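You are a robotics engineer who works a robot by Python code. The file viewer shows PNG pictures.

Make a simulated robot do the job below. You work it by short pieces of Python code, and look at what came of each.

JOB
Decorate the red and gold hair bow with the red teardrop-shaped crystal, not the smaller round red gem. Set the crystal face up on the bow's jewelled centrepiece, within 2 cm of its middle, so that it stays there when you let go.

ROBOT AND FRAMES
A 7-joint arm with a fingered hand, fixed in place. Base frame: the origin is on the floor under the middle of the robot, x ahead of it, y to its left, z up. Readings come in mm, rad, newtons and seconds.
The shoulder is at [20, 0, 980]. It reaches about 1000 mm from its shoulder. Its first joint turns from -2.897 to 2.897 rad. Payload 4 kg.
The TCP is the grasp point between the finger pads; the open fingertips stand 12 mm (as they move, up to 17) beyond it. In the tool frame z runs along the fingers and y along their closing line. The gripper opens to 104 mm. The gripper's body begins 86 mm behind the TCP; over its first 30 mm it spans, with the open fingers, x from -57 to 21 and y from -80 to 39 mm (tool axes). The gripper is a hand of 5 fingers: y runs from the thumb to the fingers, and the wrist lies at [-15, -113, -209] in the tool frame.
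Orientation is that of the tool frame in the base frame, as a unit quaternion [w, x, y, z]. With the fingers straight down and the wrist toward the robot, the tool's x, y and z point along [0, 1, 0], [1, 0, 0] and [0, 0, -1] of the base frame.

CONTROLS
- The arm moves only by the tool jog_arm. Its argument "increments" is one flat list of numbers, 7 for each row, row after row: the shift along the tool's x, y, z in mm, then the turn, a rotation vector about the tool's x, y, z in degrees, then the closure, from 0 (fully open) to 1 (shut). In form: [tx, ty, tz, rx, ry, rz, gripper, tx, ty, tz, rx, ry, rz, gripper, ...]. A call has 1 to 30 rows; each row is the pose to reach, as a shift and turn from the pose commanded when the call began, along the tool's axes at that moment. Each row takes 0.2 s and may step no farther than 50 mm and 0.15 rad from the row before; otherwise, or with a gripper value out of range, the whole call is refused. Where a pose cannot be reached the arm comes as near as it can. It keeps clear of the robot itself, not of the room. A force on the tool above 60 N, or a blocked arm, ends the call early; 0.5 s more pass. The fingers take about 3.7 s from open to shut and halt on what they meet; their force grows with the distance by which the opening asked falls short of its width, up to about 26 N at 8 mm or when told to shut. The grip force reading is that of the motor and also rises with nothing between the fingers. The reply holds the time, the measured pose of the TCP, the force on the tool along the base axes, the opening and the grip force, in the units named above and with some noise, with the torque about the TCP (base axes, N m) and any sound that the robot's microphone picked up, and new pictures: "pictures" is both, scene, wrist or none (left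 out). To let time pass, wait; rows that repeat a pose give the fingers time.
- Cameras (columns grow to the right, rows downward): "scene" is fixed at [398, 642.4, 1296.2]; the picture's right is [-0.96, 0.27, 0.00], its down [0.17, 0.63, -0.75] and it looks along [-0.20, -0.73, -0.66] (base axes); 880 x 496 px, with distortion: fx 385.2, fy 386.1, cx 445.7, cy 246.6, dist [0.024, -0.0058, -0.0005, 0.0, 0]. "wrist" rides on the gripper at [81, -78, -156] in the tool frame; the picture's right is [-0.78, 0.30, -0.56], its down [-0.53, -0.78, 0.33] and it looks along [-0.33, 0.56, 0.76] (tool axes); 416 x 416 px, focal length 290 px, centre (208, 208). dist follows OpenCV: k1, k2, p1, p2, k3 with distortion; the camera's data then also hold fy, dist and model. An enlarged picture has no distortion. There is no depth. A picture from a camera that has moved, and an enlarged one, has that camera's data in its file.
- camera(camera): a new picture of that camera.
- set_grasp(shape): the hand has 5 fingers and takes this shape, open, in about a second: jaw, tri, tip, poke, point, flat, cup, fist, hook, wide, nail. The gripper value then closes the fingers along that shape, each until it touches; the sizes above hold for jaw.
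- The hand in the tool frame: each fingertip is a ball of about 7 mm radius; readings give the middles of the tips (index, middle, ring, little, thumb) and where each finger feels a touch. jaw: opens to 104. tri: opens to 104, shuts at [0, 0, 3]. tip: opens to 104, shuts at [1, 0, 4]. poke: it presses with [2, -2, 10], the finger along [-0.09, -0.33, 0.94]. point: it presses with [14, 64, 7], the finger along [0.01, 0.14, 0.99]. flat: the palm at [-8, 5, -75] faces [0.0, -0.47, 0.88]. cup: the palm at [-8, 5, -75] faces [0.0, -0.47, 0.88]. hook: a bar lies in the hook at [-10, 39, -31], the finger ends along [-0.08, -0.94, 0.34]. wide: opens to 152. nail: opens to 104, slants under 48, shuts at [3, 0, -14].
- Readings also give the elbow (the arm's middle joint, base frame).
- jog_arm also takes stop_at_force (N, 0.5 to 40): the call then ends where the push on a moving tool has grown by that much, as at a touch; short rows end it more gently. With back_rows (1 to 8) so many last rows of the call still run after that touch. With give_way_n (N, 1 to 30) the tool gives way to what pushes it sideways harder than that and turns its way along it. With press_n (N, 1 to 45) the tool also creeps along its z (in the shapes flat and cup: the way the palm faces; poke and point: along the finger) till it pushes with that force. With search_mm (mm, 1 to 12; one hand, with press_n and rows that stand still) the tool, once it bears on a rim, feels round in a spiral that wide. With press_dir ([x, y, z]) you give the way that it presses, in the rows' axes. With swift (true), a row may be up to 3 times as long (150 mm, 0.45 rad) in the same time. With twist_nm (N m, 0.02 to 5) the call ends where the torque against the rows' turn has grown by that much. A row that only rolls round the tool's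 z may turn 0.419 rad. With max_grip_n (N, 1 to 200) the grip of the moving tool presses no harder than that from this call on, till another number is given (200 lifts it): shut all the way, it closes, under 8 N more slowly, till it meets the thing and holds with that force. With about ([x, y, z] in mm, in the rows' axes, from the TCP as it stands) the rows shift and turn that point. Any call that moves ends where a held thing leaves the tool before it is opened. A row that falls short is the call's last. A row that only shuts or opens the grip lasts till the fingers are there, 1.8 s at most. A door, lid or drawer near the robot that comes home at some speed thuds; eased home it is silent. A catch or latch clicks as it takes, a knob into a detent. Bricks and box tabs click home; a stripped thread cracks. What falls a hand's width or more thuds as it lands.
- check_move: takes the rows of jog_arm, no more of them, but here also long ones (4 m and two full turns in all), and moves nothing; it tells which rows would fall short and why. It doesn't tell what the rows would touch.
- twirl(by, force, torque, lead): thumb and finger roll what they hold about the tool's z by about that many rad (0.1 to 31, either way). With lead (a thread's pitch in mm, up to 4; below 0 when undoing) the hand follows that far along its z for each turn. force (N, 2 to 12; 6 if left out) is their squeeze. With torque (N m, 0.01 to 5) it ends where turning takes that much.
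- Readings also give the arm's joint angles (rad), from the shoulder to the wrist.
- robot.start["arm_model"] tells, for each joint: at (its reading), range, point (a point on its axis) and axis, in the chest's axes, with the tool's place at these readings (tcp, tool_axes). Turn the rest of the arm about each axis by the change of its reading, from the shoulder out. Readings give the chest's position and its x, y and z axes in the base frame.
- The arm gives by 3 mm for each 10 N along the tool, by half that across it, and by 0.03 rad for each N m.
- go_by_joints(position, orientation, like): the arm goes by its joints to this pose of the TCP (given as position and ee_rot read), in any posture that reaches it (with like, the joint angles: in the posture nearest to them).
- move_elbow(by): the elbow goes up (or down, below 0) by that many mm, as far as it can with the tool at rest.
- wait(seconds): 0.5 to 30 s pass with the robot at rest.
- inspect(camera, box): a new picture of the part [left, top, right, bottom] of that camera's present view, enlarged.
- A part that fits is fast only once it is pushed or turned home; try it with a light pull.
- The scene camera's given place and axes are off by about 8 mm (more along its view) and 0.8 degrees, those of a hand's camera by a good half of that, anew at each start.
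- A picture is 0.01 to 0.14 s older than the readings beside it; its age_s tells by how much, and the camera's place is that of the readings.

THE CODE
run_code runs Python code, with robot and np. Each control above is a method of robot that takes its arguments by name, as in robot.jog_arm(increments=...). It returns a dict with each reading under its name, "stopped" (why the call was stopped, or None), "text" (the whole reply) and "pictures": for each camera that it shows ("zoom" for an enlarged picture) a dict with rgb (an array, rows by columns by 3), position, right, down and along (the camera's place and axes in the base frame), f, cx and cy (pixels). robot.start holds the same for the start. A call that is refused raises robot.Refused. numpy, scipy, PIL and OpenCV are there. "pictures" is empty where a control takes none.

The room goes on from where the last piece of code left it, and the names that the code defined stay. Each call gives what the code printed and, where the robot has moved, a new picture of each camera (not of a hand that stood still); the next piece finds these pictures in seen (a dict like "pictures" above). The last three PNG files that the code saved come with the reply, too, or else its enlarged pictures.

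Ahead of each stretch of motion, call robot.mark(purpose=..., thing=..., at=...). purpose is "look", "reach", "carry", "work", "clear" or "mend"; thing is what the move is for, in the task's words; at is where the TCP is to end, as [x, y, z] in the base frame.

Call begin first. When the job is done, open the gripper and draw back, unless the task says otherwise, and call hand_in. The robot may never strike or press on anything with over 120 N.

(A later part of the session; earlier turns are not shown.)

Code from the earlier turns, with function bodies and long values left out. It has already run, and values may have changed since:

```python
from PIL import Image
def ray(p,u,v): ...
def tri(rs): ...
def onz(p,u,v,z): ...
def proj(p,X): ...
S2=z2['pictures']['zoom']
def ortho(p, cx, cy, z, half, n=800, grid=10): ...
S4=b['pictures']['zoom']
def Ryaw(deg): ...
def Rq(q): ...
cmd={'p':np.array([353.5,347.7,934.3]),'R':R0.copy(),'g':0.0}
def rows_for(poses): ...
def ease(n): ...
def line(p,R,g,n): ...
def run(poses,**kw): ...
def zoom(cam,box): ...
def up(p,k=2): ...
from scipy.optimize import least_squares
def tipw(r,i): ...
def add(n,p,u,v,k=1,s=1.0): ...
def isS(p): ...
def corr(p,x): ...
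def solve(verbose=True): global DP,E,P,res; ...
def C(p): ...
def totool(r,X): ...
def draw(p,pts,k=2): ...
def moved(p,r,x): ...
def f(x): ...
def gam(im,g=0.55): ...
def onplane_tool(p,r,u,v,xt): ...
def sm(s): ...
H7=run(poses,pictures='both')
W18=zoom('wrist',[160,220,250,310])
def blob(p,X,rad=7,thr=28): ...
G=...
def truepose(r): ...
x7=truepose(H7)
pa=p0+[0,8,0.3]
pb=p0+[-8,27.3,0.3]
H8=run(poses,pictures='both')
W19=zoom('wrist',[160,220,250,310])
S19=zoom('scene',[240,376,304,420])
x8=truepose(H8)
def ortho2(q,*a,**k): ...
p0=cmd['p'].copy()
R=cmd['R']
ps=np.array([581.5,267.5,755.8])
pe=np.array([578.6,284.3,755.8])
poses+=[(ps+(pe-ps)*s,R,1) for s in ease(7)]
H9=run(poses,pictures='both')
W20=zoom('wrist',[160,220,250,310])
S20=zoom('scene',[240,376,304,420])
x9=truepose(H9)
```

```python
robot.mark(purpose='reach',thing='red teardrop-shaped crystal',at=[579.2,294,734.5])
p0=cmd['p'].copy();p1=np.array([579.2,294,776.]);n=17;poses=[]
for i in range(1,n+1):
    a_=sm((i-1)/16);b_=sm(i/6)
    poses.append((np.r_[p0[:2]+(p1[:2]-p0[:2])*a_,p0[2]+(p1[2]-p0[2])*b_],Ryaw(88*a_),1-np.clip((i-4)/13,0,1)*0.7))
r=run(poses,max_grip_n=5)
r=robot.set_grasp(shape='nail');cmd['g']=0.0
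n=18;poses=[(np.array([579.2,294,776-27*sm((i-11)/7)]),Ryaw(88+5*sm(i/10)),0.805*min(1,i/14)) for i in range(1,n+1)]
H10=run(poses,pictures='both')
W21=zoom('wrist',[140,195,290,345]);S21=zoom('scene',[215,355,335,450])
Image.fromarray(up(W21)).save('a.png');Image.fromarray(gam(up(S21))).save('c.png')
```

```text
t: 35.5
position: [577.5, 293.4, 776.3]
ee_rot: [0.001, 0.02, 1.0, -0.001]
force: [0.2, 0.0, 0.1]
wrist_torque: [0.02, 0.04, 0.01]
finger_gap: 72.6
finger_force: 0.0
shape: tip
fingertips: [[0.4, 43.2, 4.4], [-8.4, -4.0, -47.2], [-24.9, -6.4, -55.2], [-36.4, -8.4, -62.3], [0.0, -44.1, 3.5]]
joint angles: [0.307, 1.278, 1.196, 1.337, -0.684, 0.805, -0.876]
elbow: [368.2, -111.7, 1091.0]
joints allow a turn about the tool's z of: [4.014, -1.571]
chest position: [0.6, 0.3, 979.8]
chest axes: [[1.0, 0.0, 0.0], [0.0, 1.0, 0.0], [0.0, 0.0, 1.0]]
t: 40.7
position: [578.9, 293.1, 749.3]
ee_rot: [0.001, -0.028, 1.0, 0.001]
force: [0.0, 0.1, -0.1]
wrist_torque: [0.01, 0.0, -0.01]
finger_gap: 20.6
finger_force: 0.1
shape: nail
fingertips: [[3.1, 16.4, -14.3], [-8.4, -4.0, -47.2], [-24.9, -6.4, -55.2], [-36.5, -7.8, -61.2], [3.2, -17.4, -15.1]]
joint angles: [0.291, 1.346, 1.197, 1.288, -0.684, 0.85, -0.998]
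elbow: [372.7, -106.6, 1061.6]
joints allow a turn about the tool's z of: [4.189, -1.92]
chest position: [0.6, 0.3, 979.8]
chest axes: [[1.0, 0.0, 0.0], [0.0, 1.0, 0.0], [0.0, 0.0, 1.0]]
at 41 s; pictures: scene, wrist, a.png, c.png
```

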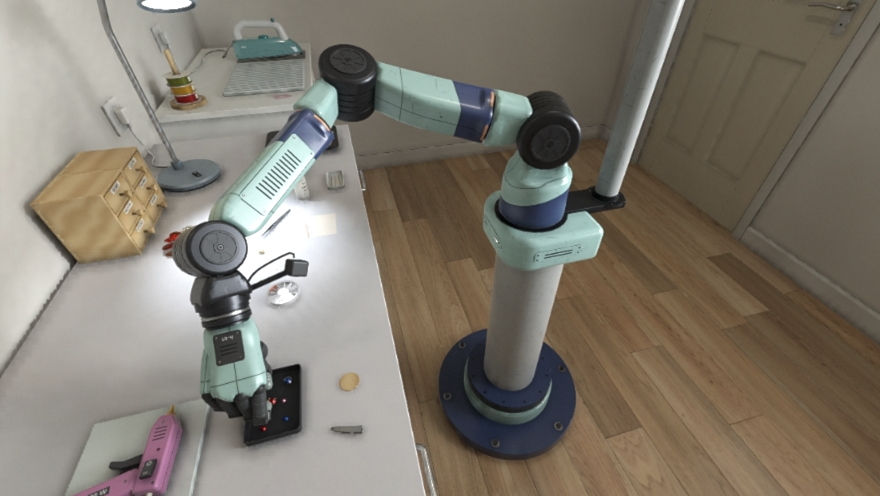

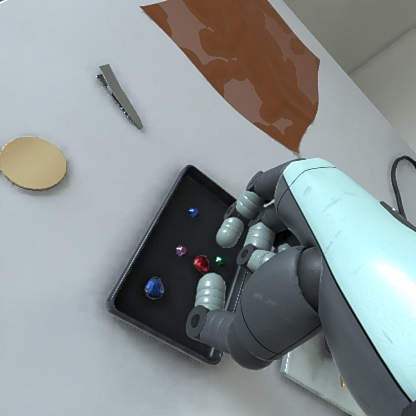

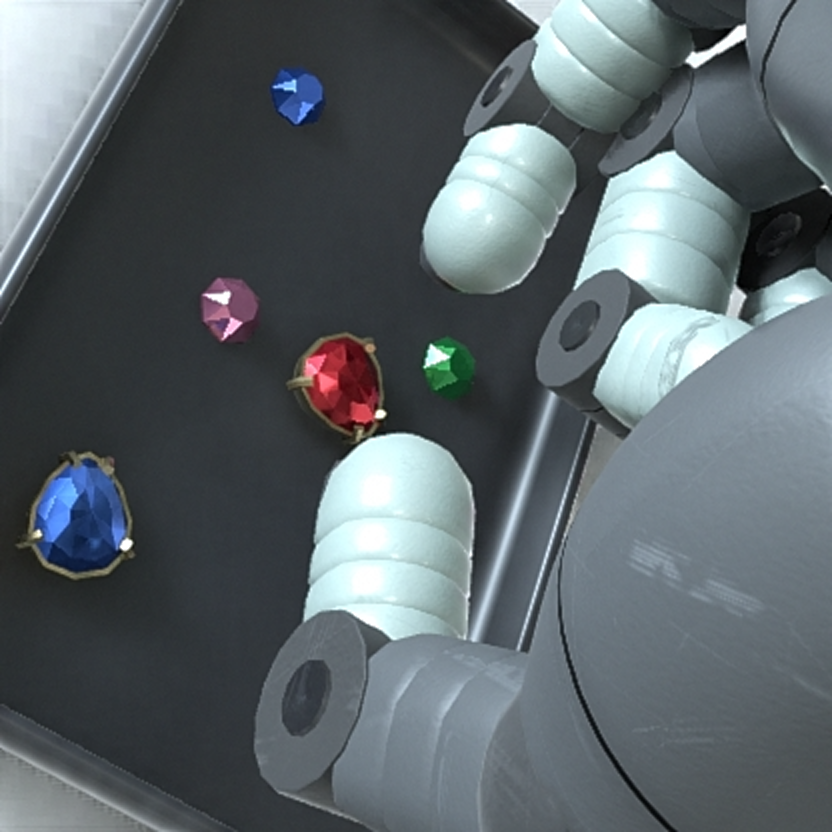

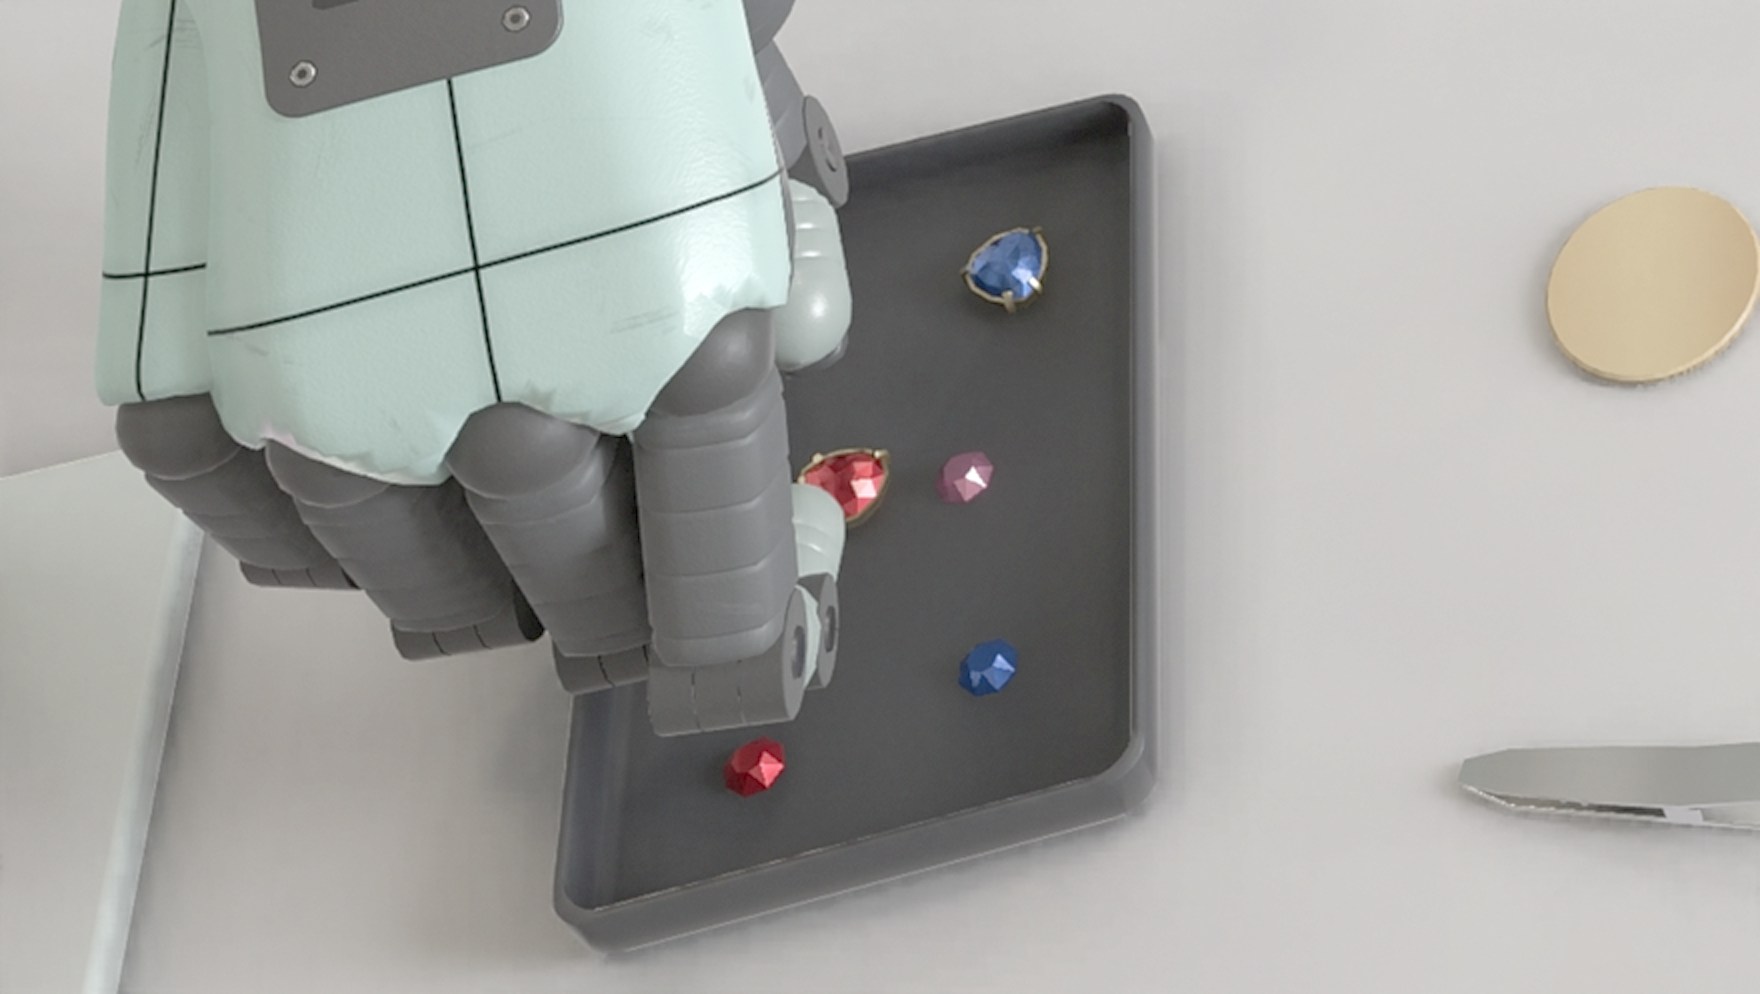

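```python
def fitpose(r,o):
    def f(x): return np.r_[np.ravel([(proj(moved(p,r,x),X)-np.array(u))/s for p,X,u,s in o]),x[:3]/3,x[3:]/0.2]
    s=least_squares(f,np.zeros(6));print('offset',s.x,'cost',round(s.cost,1),'true',np.array(r['position'])+s.x[:3]);return s.x
W22=zoom('wrist',[0,120,90,210])
x10=fitpose(H10,[(W21,G['blue'],(298.5/2,96/2),1),(W21,G['pink'],(230.5/2,310.5/2),1),(W21,G['green'],(449/2,368/2),1),(H10['pictures']['wrist'],P['disc'],(33,163.5),1)])
for n,w,s in [('dip',(497,87),(829,628)),('ip',(305,697),(826,147)),('idx',(481,235),(795,533)),('th',(394,508),(795,312))]:
    X,e=tri([ray(moved(W21,H10,x10),w[0]/2,w[1]/2),ray(C(S21),s[0]/2,s[1]/2)]);print(n,X,totool(H10,X-x10[:3]),e)
print('crystal in tool',totool(H10,np.array([576,292.8,746.3])-x10[:3]))
Image.fromarray(np.hstack([ortho(C(S21),578,292,746.3,12,600,grid=5),ortho(moved(W21,H10,x10),578,292,746.3,12,600,grid=5)])).save('b.png')
```

```text
offset [ 0.67 -2.25  1.14 -0.05  0.03 -0.08] cost 1.7 true [579.57 290.85 750.44]
dip [569.64 326.15 765.84] [  7.91  35.83 -15.34] [0.0, 0.0]
ip [573.2  252.9  769.56] [  8.45 -37.5  -19.21] [0.4, 0.4]
idx [575.91 309.46 763.37] [  2.59  18.81 -12.9 ] [0.1, 0.1]
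th [577.75 275.43 764.04] [  2.65 -15.27 -13.63] [0.2, 0.2]
crystal in tool [3.47 2.14 4.14]
at 41 s; pictures: b.png
```

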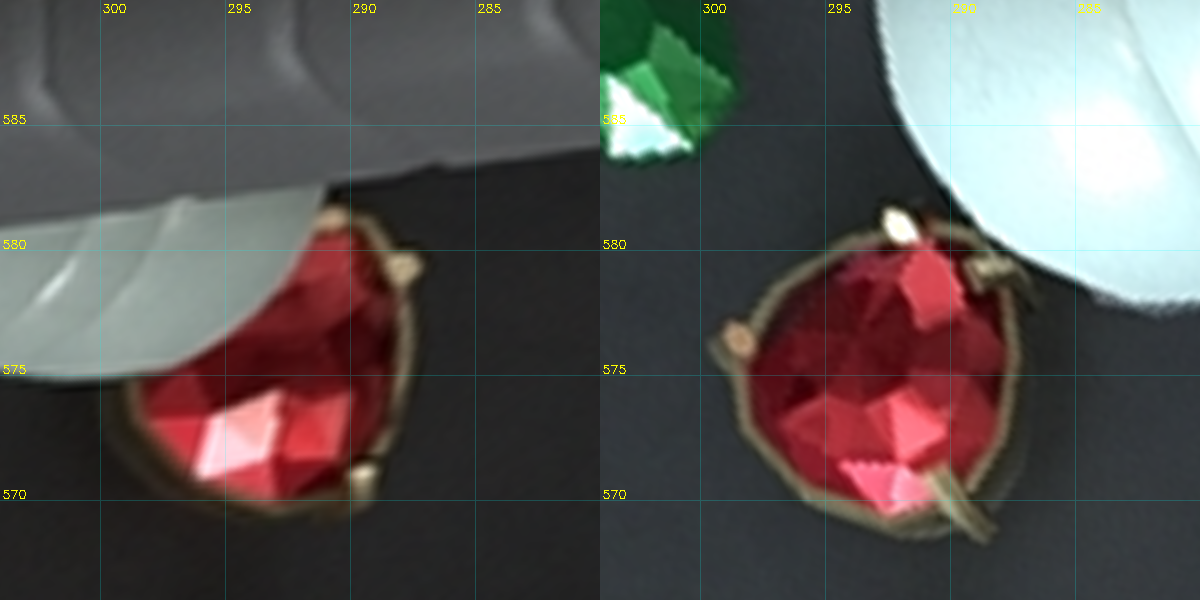

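```python
r=run(line(cmd['p']+[-1.4,0.9,-12],cmd['R'],0.805,5))
H11=run([(cmd['p'],cmd['R'],0.805)]*4,press_n=3,pictures='both')
W23=zoom('wrist',[150,195,290,335]);S23=zoom('scene',[240,376,304,420])
Image.fromarray(up(W23)).save('a.png');Image.fromarray(gam(S23['rgb'])).save('c.png')
```

```text
t: 42.1
position: [577.0, 296.3, 737.1]
ee_rot: [0.001, -0.028, 1.0, 0.0]
force: [1.3, -0.2, 0.9]
wrist_torque: [0.03, -0.01, 0.06]
finger_gap: 20.1
finger_force: 0.0
shape: nail
fingertips: [[3.1, 16.4, -14.3], [-8.4, -4.0, -47.2], [-24.9, -6.4, -55.2], [-37.6, -7.8, -61.3], [3.2, -17.4, -15.1]]
joint angles: [0.286, 1.361, 1.183, 1.292, -0.691, 0.831, -1.004]
elbow: [375.7, -105.3, 1060.2]
joints allow a turn about the tool's z of: [4.189, -1.92]
chest position: [0.6, 0.3, 979.8]
chest axes: [[1.0, 0.0, 0.0], [0.0, 1.0, 0.0], [0.0, 0.0, 1.0]]
t: 43.4
position: [578.6, 295.8, 735.0]
ee_rot: [0.001, -0.028, 1.0, 0.001]
force: [-0.5, 0.0, 3.3]
mean force: [-0.03, 0.15, 2.06]
wrist_torque: [0.03, 0.07, -0.03]
finger_gap: 20.6
finger_force: 0.0
shape: nail
fingertips: [[3.1, 16.4, -14.3], [-8.4, -4.0, -47.2], [-24.9, -6.4, -55.2], [-37.6, -7.8, -61.3], [3.2, -17.4, -15.1]]
touch: [[6.3, 14.8, -7.1], -, -, -, [3.7, -18.3, -7.3]]
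joint angles: [0.284, 1.365, 1.182, 1.29, -0.691, 0.827, -1.005]
elbow: [376.8, -102.9, 1057.6]
joints allow a turn about the tool's z of: [4.189, -1.92]
chest position: [0.5, 0.3, 979.8]
chest axes: [[1.0, 0.0, 0.0001], [0.0, 1.0, 0.0], [-0.0001, 0.0, 1.0]]
at 43 s; pictures: scene, wrist, a.png, c.png
```

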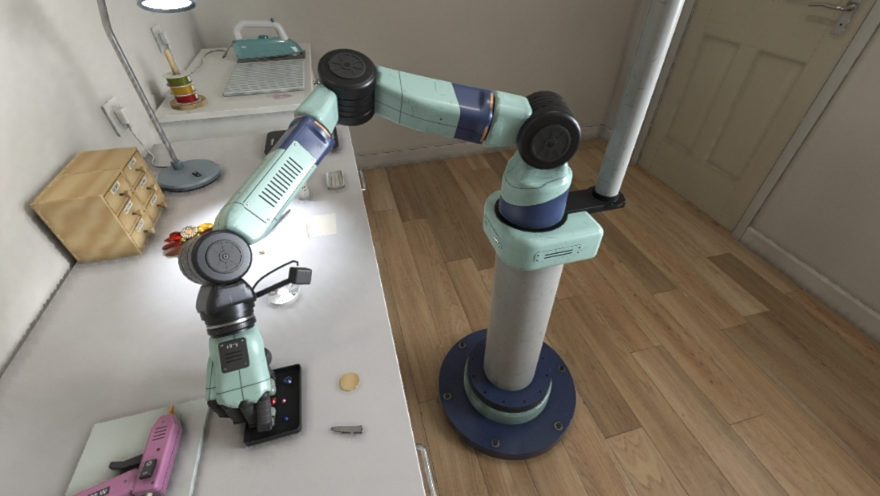

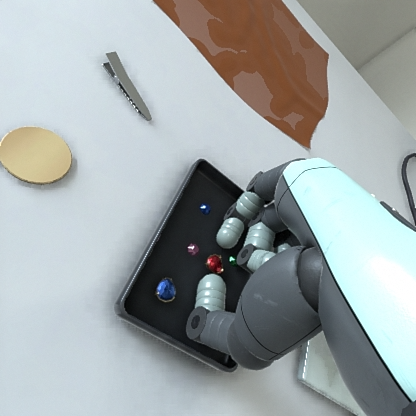

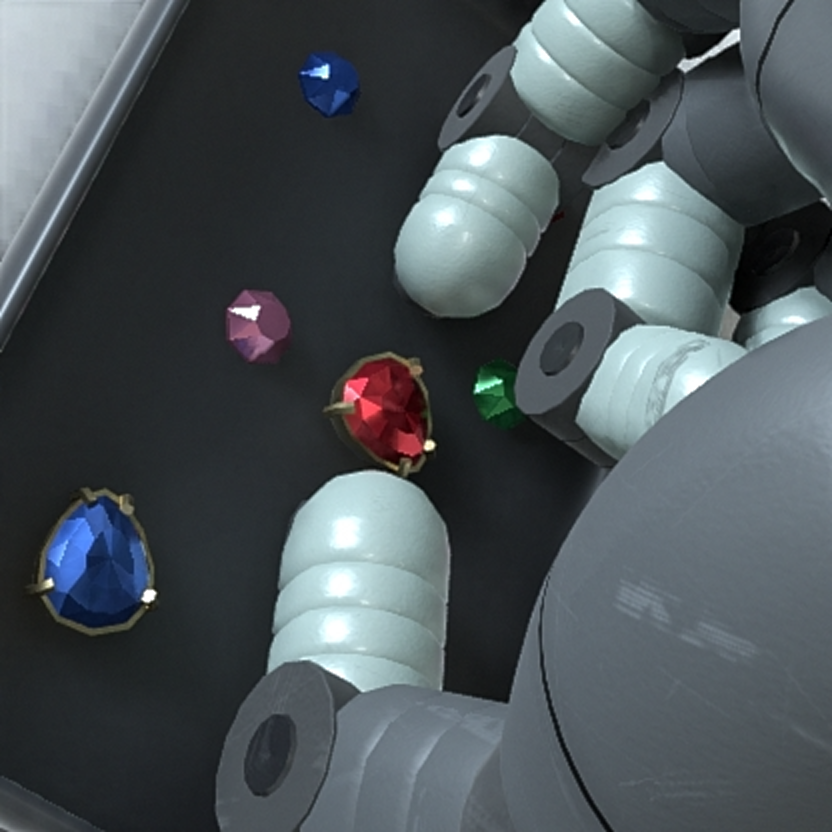

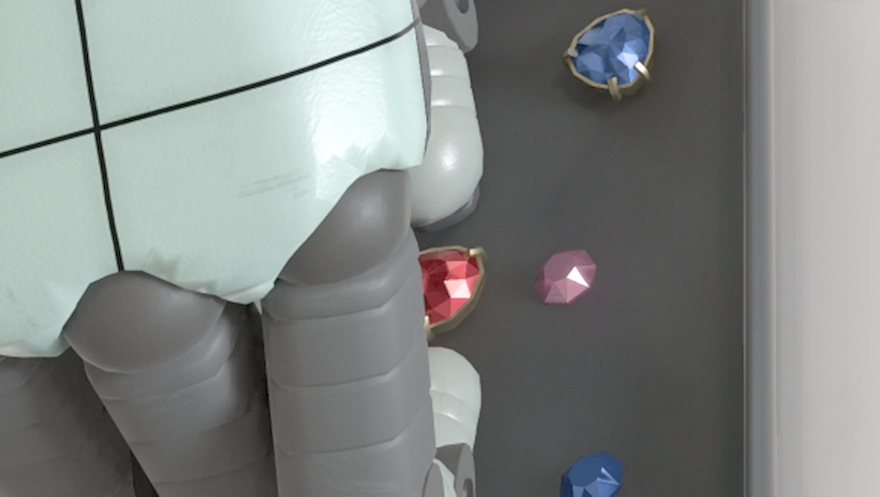

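```python
x11=fitpose(H11,[(W23,G['blue'],(330/2,84/2),1),(W23,G['pink'],(258/2,326/2),1),(W23,G['green'],(501/2,394/2),2),(H11['pictures']['wrist'],P['disc'],(34.5,154.5),1.5)])
q=moved(W23,H11,x11)
a_=onz(q,461/2,252/2,749.8);b_=onz(q,366/2,553/2,750.6);c_=onz(q,386/2,411/2,746.3)
print(a_,b_,(a_+b_)/2,c_)
print(robot.check_move(increments=[0,0,0,0,0,0,0.805])['text'])
```

```text
offset [ 1.09 -1.18 -0.33 -0.04  0.03 -0.04] cost 1.2 true [579.69 294.62 734.67]
[574.66 311.29 749.8 ] [576.2  276.55 750.6 ] [575.43 293.92 750.2 ] [574.99 292.45 746.3 ]
every row is in reach
fingertips at the last pose, as now bent (base frame): [[573.0, 312.0, 747.0], [586.0, 292.0, 780.0], [602.0, 290.0, 788.0], [614.0, 289.0, 794.0], [576.0, 277.0, 748.0]]
at 43 s; pictures: scene, wrist
```

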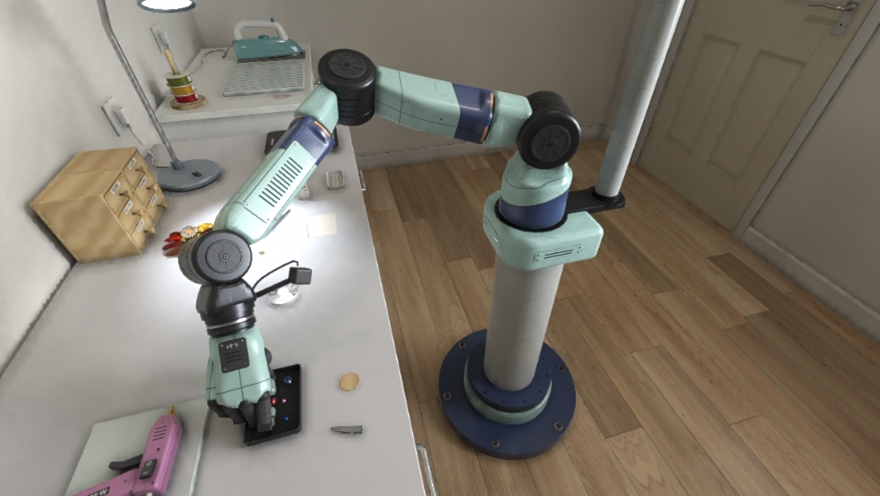

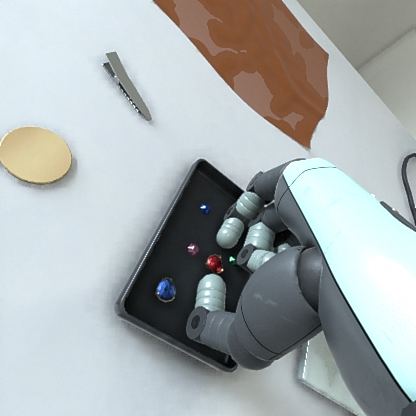

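```python
H12=run([(cmd['p'],cmd['R'],1.0)]*2,press_n=3,max_grip_n=3.5,pictures='both')
W24=zoom('wrist',[180,220,260,300]);S24=zoom('scene',[250,382,298,414])
Image.fromarray(up(W24)).save('a.png');Image.fromarray(gam(S24['rgb'])).save('c.png')
```

```text
t: 45.1
position: [578.1, 295.2, 734.4]
ee_rot: [0.001, -0.028, 1.0, 0.001]
force: [0.1, 0.9, 3.8]
mean force: [-0.2, 0.2, 3.6]
wrist_torque: [-0.02, 0.03, 0.01]
finger_gap: 7.8
finger_force: 3.8
shape: nail
fingertips: [[3.8, 9.1, -13.6], [-10.0, -4.1, -53.6], [-25.5, -7.2, -61.2], [-35.7, -7.4, -65.9], [1.8, -12.7, -16.2]]
touch: [[3.3, 3.7, -11.3], -, -, -, [3.5, -7.5, -10.8]]
joint angles: [0.284, 1.363, 1.182, 1.29, -0.689, 0.827, -1.005]
elbow: [378.1, -103.0, 1057.3]
joints allow a turn about the tool's z of: [4.189, -1.92]
chest position: [0.5, 0.3, 979.8]
chest axes: [[1.0, 0.0, 0.0001], [0.0, 1.0, 0.0], [-0.0001, 0.0, 1.0]]
at 45 s; pictures: scene, wrist, a.png, c.png
```

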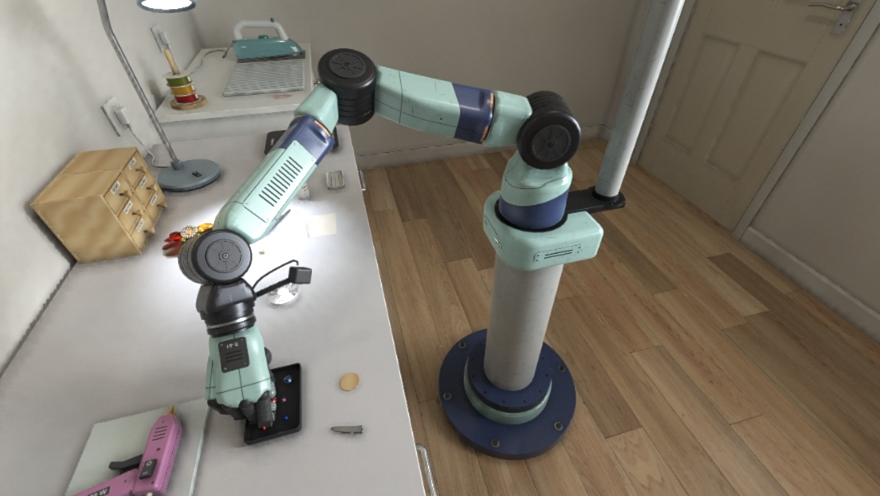

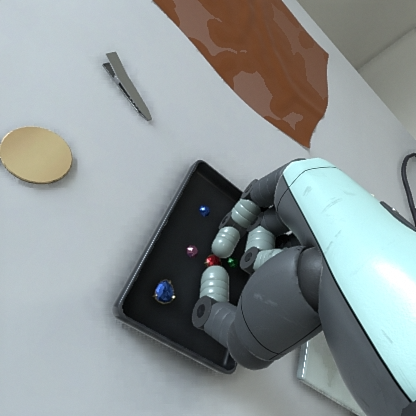

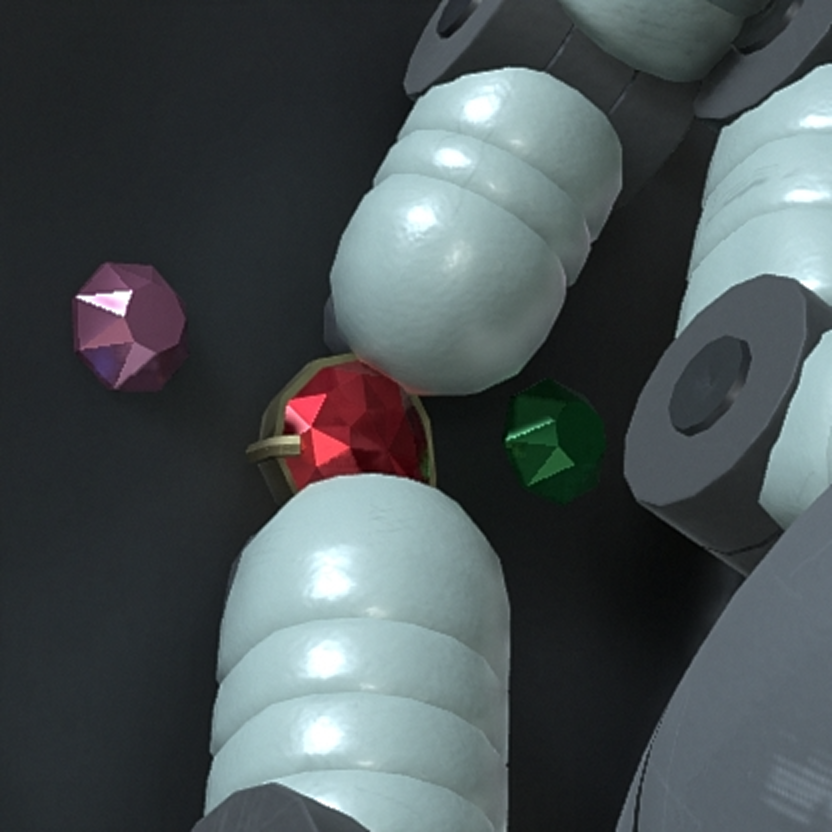

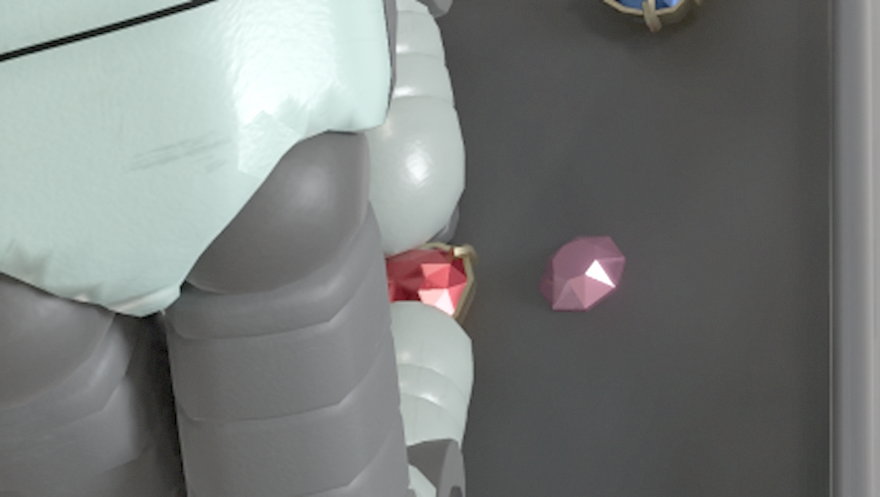

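```python
S25=zoom('scene',[150,212,226,264]);S26=zoom('scene',[176,222,202,242])
cmd['p'][2]=732.8
robot.mark(purpose='carry',thing='red teardrop-shaped crystal',at=[760,-145,765])
p0=cmd['p'].copy()
H13=run([(p0+[0,0,dz],cmd['R'],1.0) for dz in (2,6,13,20,24)],pictures='both')
W25=zoom('wrist',[180,220,260,300]);S27=zoom('scene',[245,376,293,408])
Image.fromarray(up(W25)).save('a.png');Image.fromarray(gam(S27['rgb'])).save('c.png')
Image.fromarray(np.vstack([S25['rgb'],S26['rgb']])).save('b.png')
```

```text
t: 47.8
position: [577.4, 294.8, 758.1]
ee_rot: [0.001, -0.028, 1.0, 0.0]
force: [0.3, 0.2, -0.3]
wrist_torque: [-0.05, 0.0, 0.01]
finger_gap: 5.1
finger_force: 3.0
shape: nail
fingertips: [[3.8, 9.1, -13.6], [-9.7, -4.7, -54.4], [-24.4, -6.1, -60.9], [-35.7, -6.5, -66.5], [2.2, -12.4, -15.2]]
touch: [[3.3, 4.2, -8.5], -, -, -, [1.9, -6.5, -7.6]]
joint angles: [0.29, 1.326, 1.197, 1.295, -0.67, 0.853, -0.993]
elbow: [371.9, -106.3, 1071.3]
joints allow a turn about the tool's z of: [4.189, -1.92]
chest position: [0.6, 0.3, 979.8]
chest axes: [[1.0, 0.0, 0.0], [0.0, 1.0, 0.0], [0.0, 0.0, 1.0]]
at 48 s; pictures: scene, wrist, a.png, c.png, b.png
```

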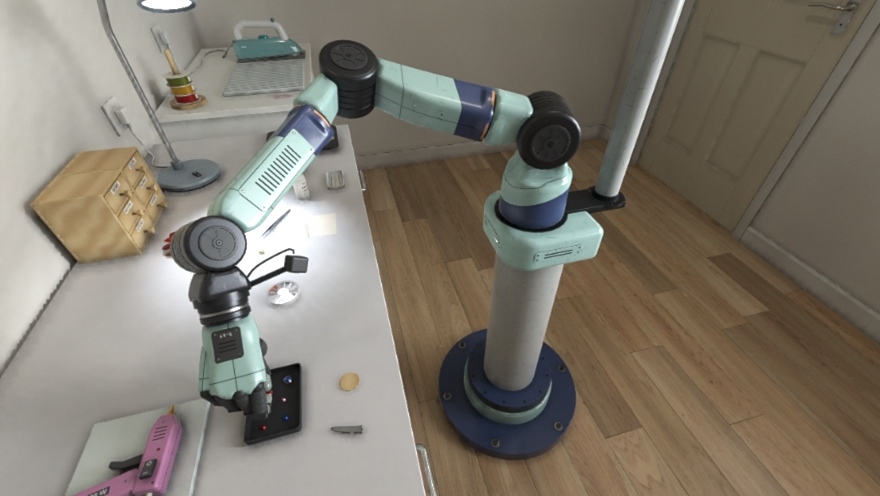

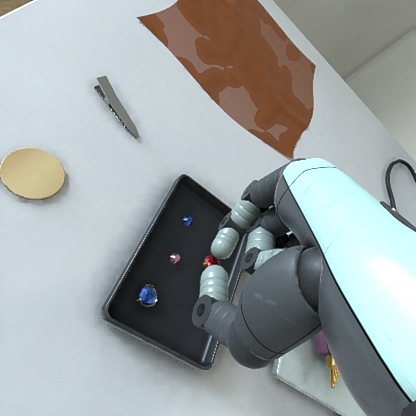

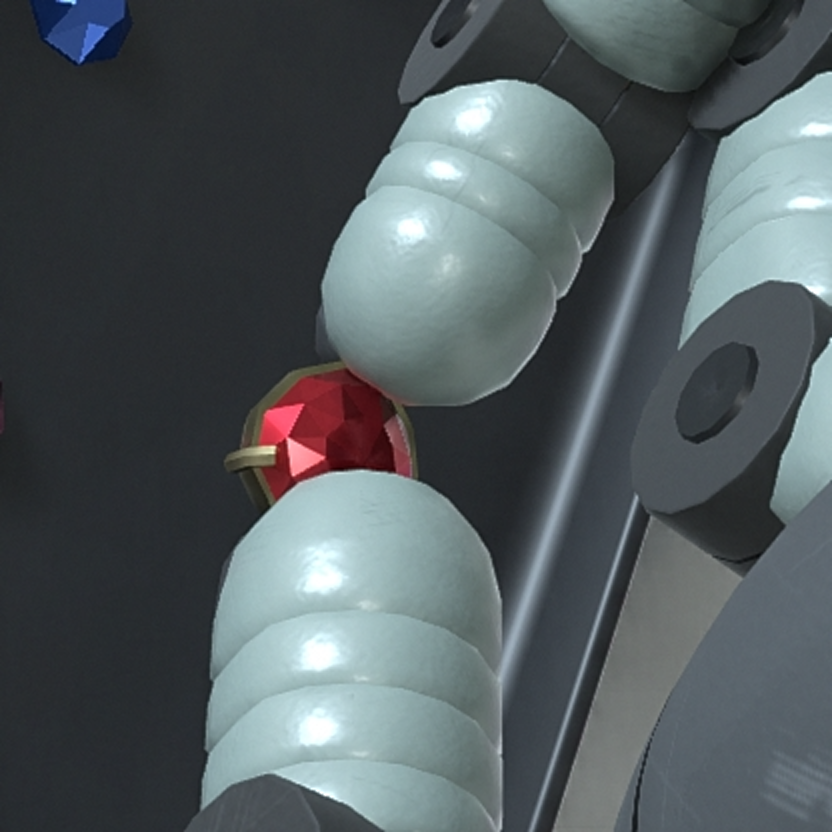

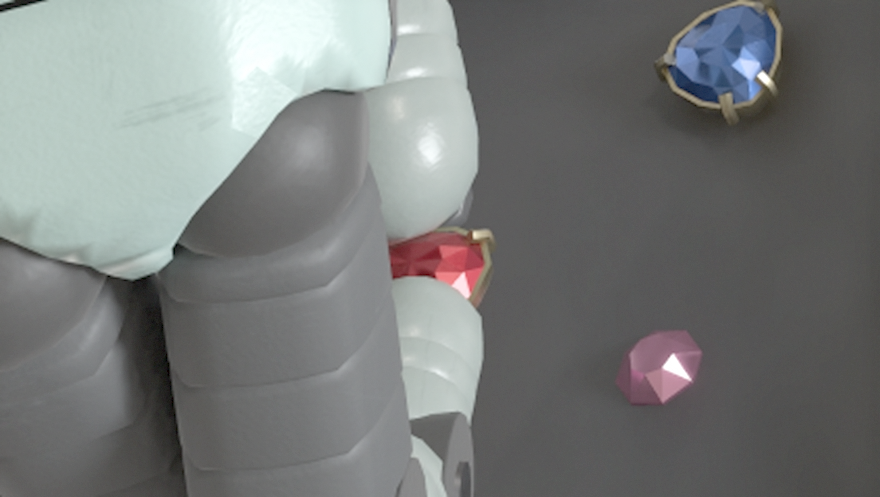

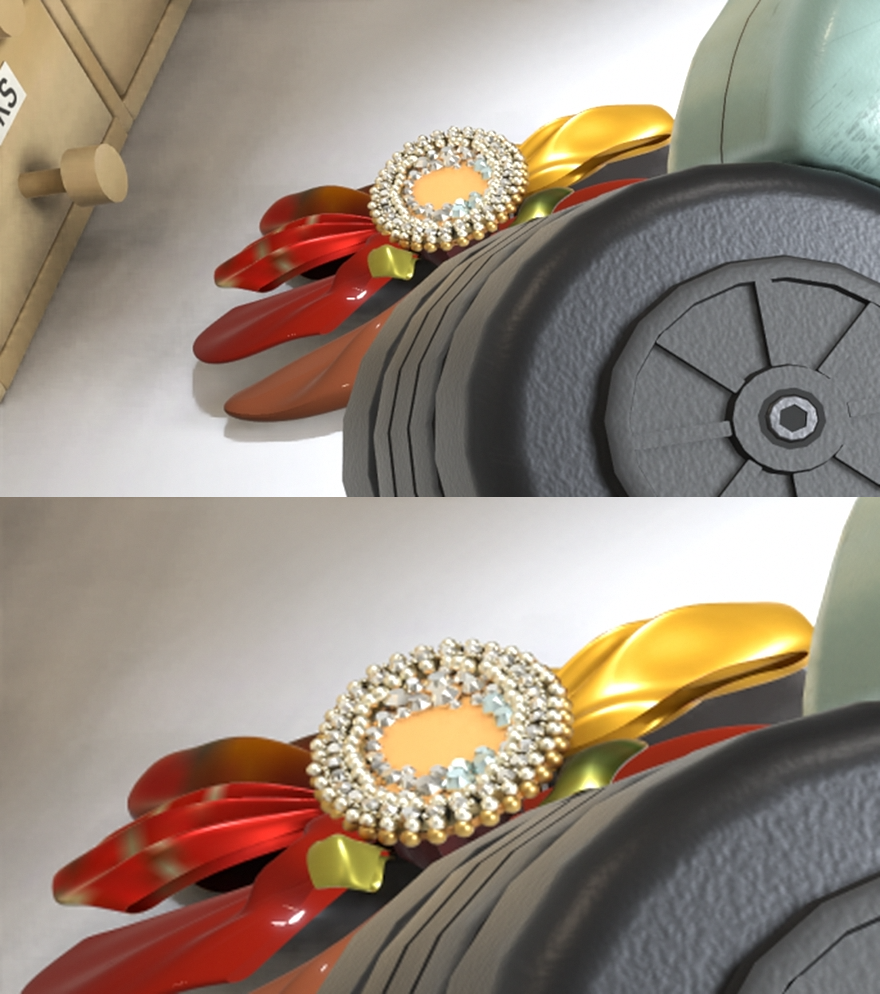

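```python
def redc(p):
    im=p['rgb'].astype(int);m=(im[...,0]-im[...,1]>45)&(im[...,0]-im[...,2]>35)
    m[:150]=0;m[310:]=0;m[:,:70]=0;m[:,250:]=0
    yy,xx=np.nonzero(m)
    return np.array([xx.mean(),yy.mean(),np.percentile(xx,1),np.percentile(yy,1),len(xx)]) if len(xx) else np.zeros(5)
bow=onz(C(S4),422,198,768);Rb=Ryaw(20)
p1=np.r_[bow[:2]-(Rb@[3.3,-1.5,0])[:2],790.]
p0=cmd['p'].copy();n=20
poses=[(np.r_[p0[:2]+(p1[:2]-p0[:2])*sm(i/n),p0[2]+(p1[2]-p0[2])*sm(i/13)],Ryaw(93-73*sm(i/n)),1.0) for i in range(1,n+1)]
W26=zoom('wrist',[180,220,260,300])
print(redc(W24),redc(W25),redc(W26),bow,onz(C(S2),142,338,741))
if np.abs(redc(W26)-redc(W25))[:4].max()<2.5:
    H14=run(poses,pictures='both')
    W27=zoom('wrist',[180,220,260,300]);print(redc(W27))
    W28=zoom('wrist',[120,190,280,350]);S28=zoom('scene',[150,205,226,257])
    Image.fromarray(np.hstack([up(W27),up(W28)])).save('a.png');Image.fromarray(up(S28)).save('c.png')
else:
    Image.fromarray(up(W26)).save('a.png')
```

```text
[ 172.72  212.18  144.    184.   2817.  ] [ 163.18  215.23  131.    188.   2877.  ] [ 161.41  215.02  131.    188.   2653.  ] [ 768.23 -152.2   768.  ] [ 866.9  -133.28  741.  ]
t: 52.2
position: [770.3, -155.4, 791.3]
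ee_rot: [0.002, 0.573, 0.82, 0.0]
force: [0.0, -0.2, 0.1]
wrist_torque: [0.0, -0.02, 0.03]
finger_gap: 5.1
finger_force: 3.6
shape: nail
fingertips: [[3.8, 9.1, -13.6], [-9.7, -4.7, -54.4], [-24.4, -6.1, -60.9], [-35.7, -6.5, -66.5], [3.7, -11.6, -14.8]]
touch: [[2.9, 4.6, -7.7], -, -, -, [2.8, -6.7, -8.4]]
joint angles: [0.668, 1.244, 0.906, 0.92, -0.597, 0.693, -0.478]
elbow: [303.0, -222.8, 1102.8]
joints allow a turn about the tool's z of: [2.094, -0.698]
chest position: [0.6, 0.3, 979.8]
chest axes: [[1.0, 0.0, 0.0], [0.0, 1.0, 0.0], [0.0, 0.0, 1.0]]
[  143.33   207.46    71.     151.   10475.  ]
at 52 s; pictures: scene, wrist, a.png, c.png
```

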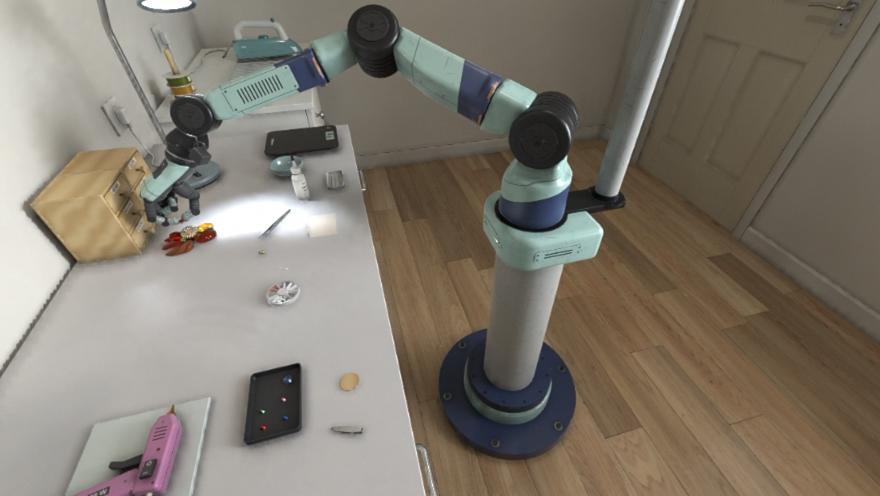

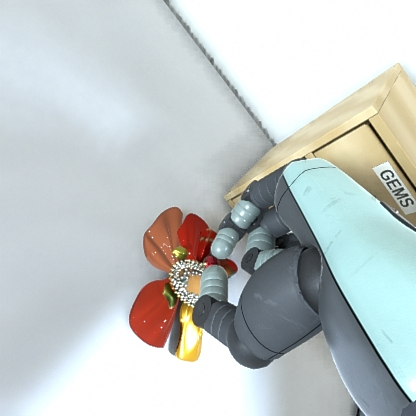

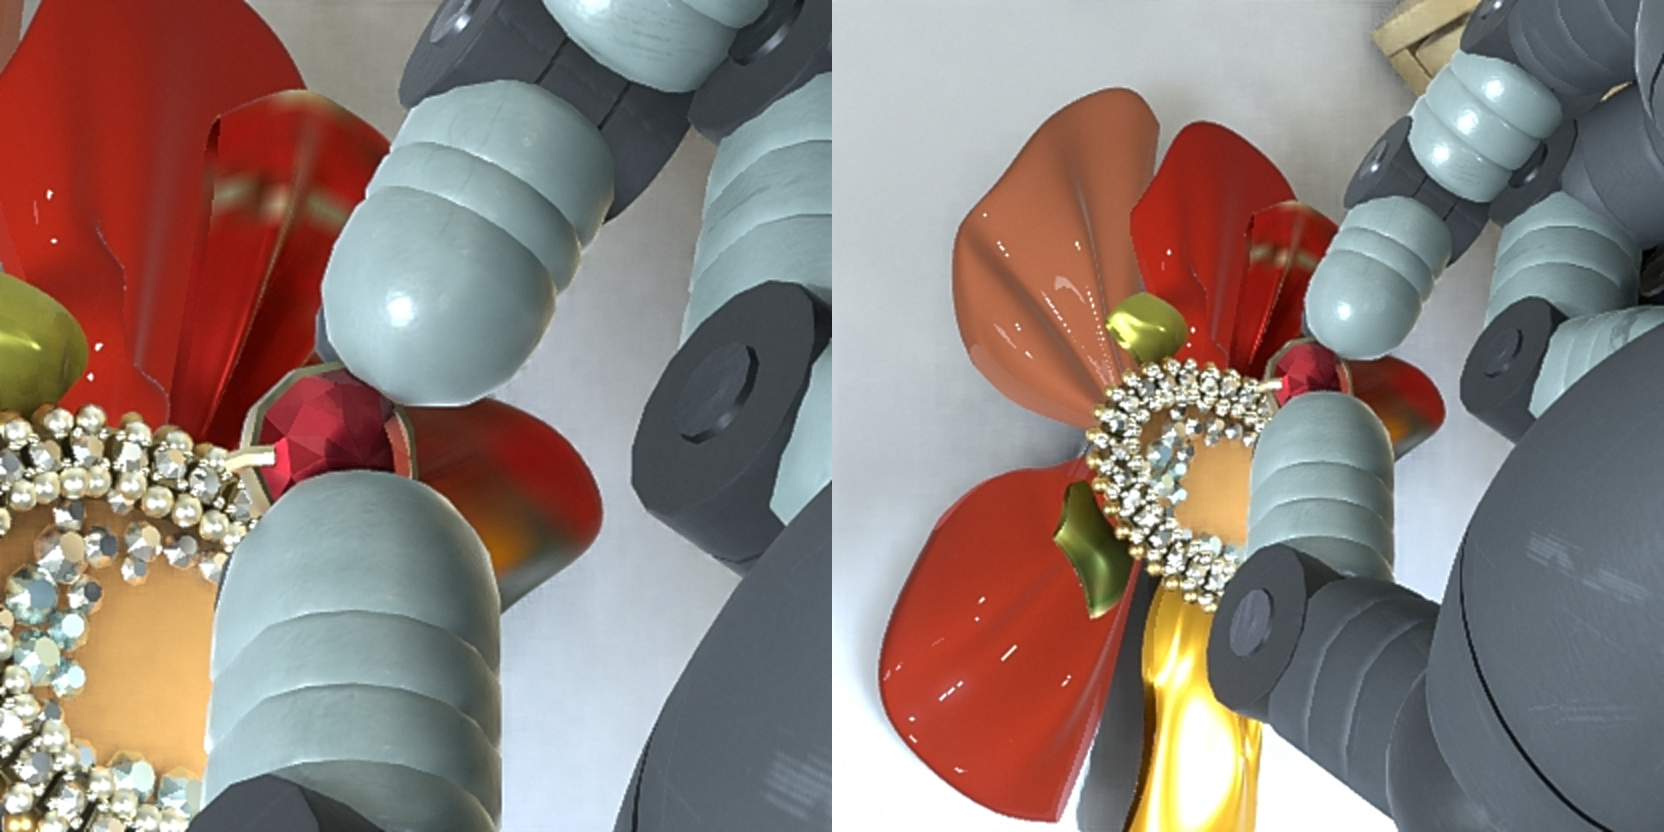

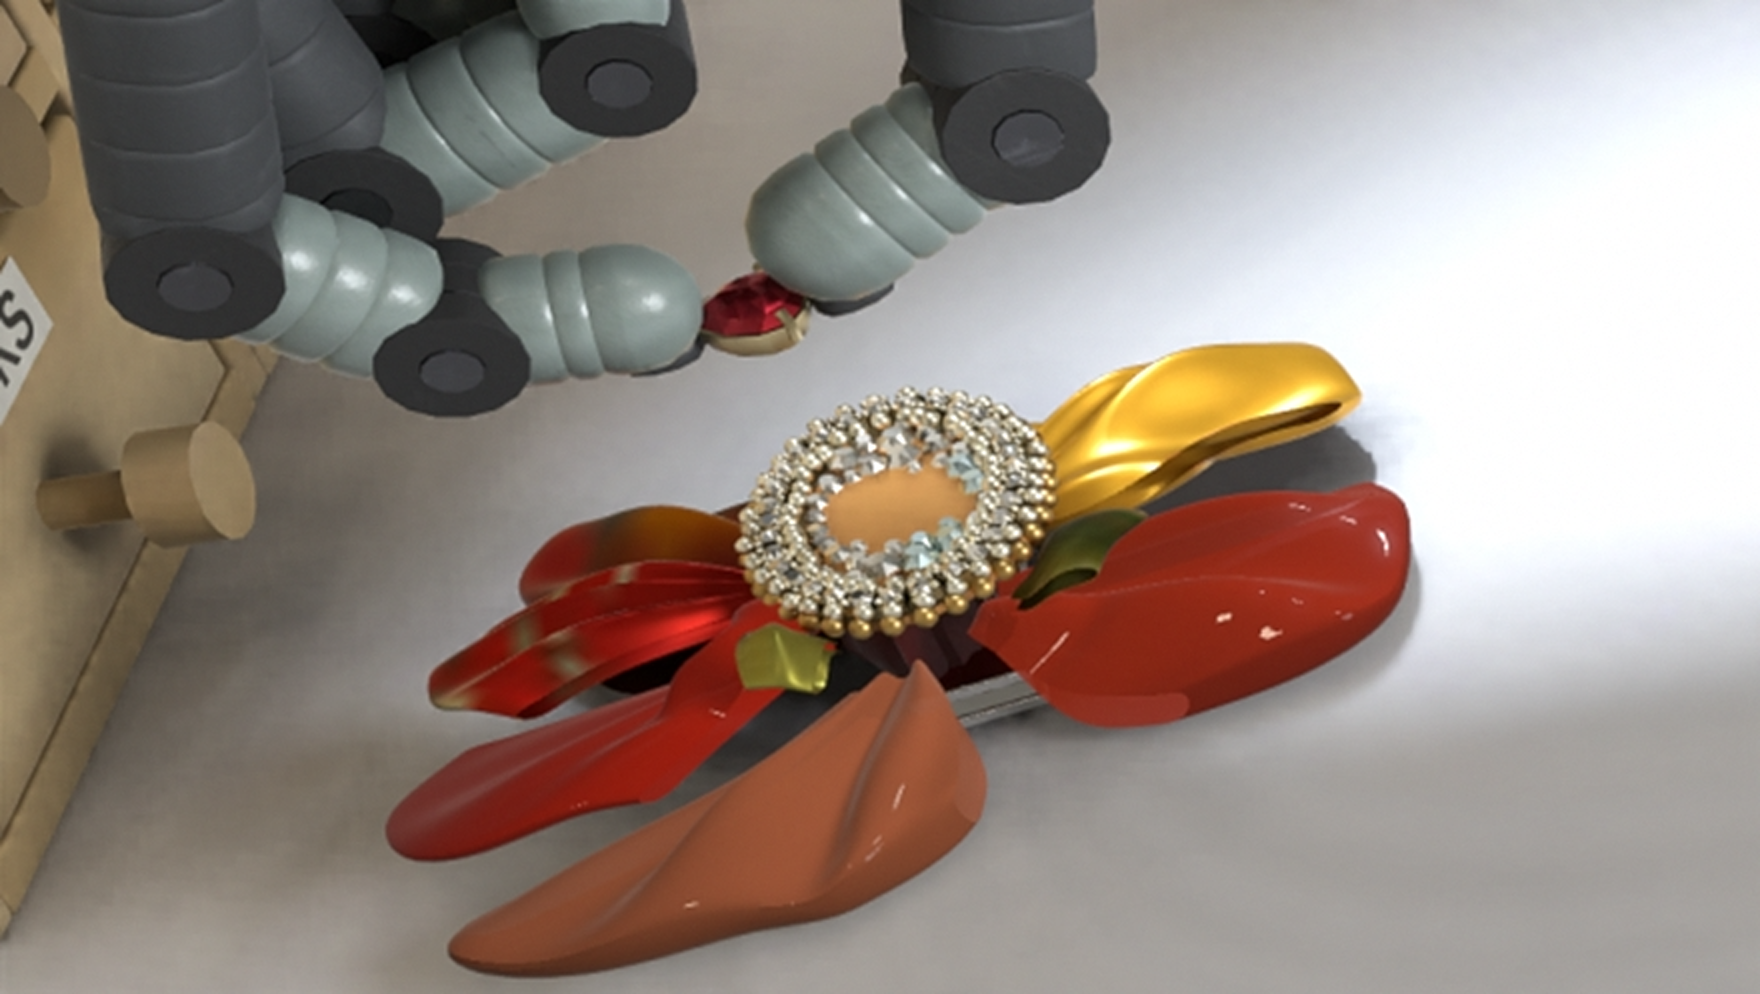

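```python
W29=zoom('wrist',[158,248,228,318]);S29=zoom('scene',[172,216,208,242])
pairs=[('dip',(450,370),W28,(545,160)),('ip',(1028,137),W28,(415,631)),('mdip',(618,84),W28,(668,347)),('pip',(194,287),W28,(658,8)),('prong',(783,312),W27,(270,458)),('leaf1',(1147,513),W28,(260,618)),('leaf2',(1015,597),W28,(240,484)),('box',(5,935),W28,(541,37))]
for n,s,w_,w in pairs:
    X,e=tri([ray(C(S28),s[0]/2,s[1]/2),ray(C(w_),w[0]/2,w[1]/2)]);print(n,X,totool(H14,X),e)
Image.fromarray(up(W29,3)).save('a.png');Image.fromarray(up(S29)).save('b.png')
Image.fromarray(np.vstack([np.hstack([ortho(C(p),768,-152,z,24,560,grid=5) for z in (764,768,772)]) for p in (W29,S29)])).save('c.png')
```

```text
dip [ 796.07 -140.24  802.26] [  5.34  29.44 -10.91] [0.4, 0.4]
ip [ 738.85 -161.62  807.76] [  4.92 -31.63 -16.54] [1.3, 1.3]
mdip [ 774.73 -159.23  823.47] [ -5.22   2.92 -32.15] [0.4, 0.4]
pip [ 810.59 -133.41  821.07] [  6.7   45.47 -29.69] [1.0, 1.0]
prong [ 767.22 -151.23  796.32] [ 4.96 -1.44 -5.04] [0.7, 0.7]
leaf1 [ 748.73 -165.8   752.49] [ -2.22 -23.92  38.76] [1.0, 1.0]
leaf2 [ 759.15 -150.98  753.61] [ 8.11 -9.04 37.65] [1.5, 1.5]
box [ 870.05 -140.    737.24] [-19.65  98.84  54.35] [0.0, 0.0]
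at 52 s; pictures: a.png, b.png, c.png
```

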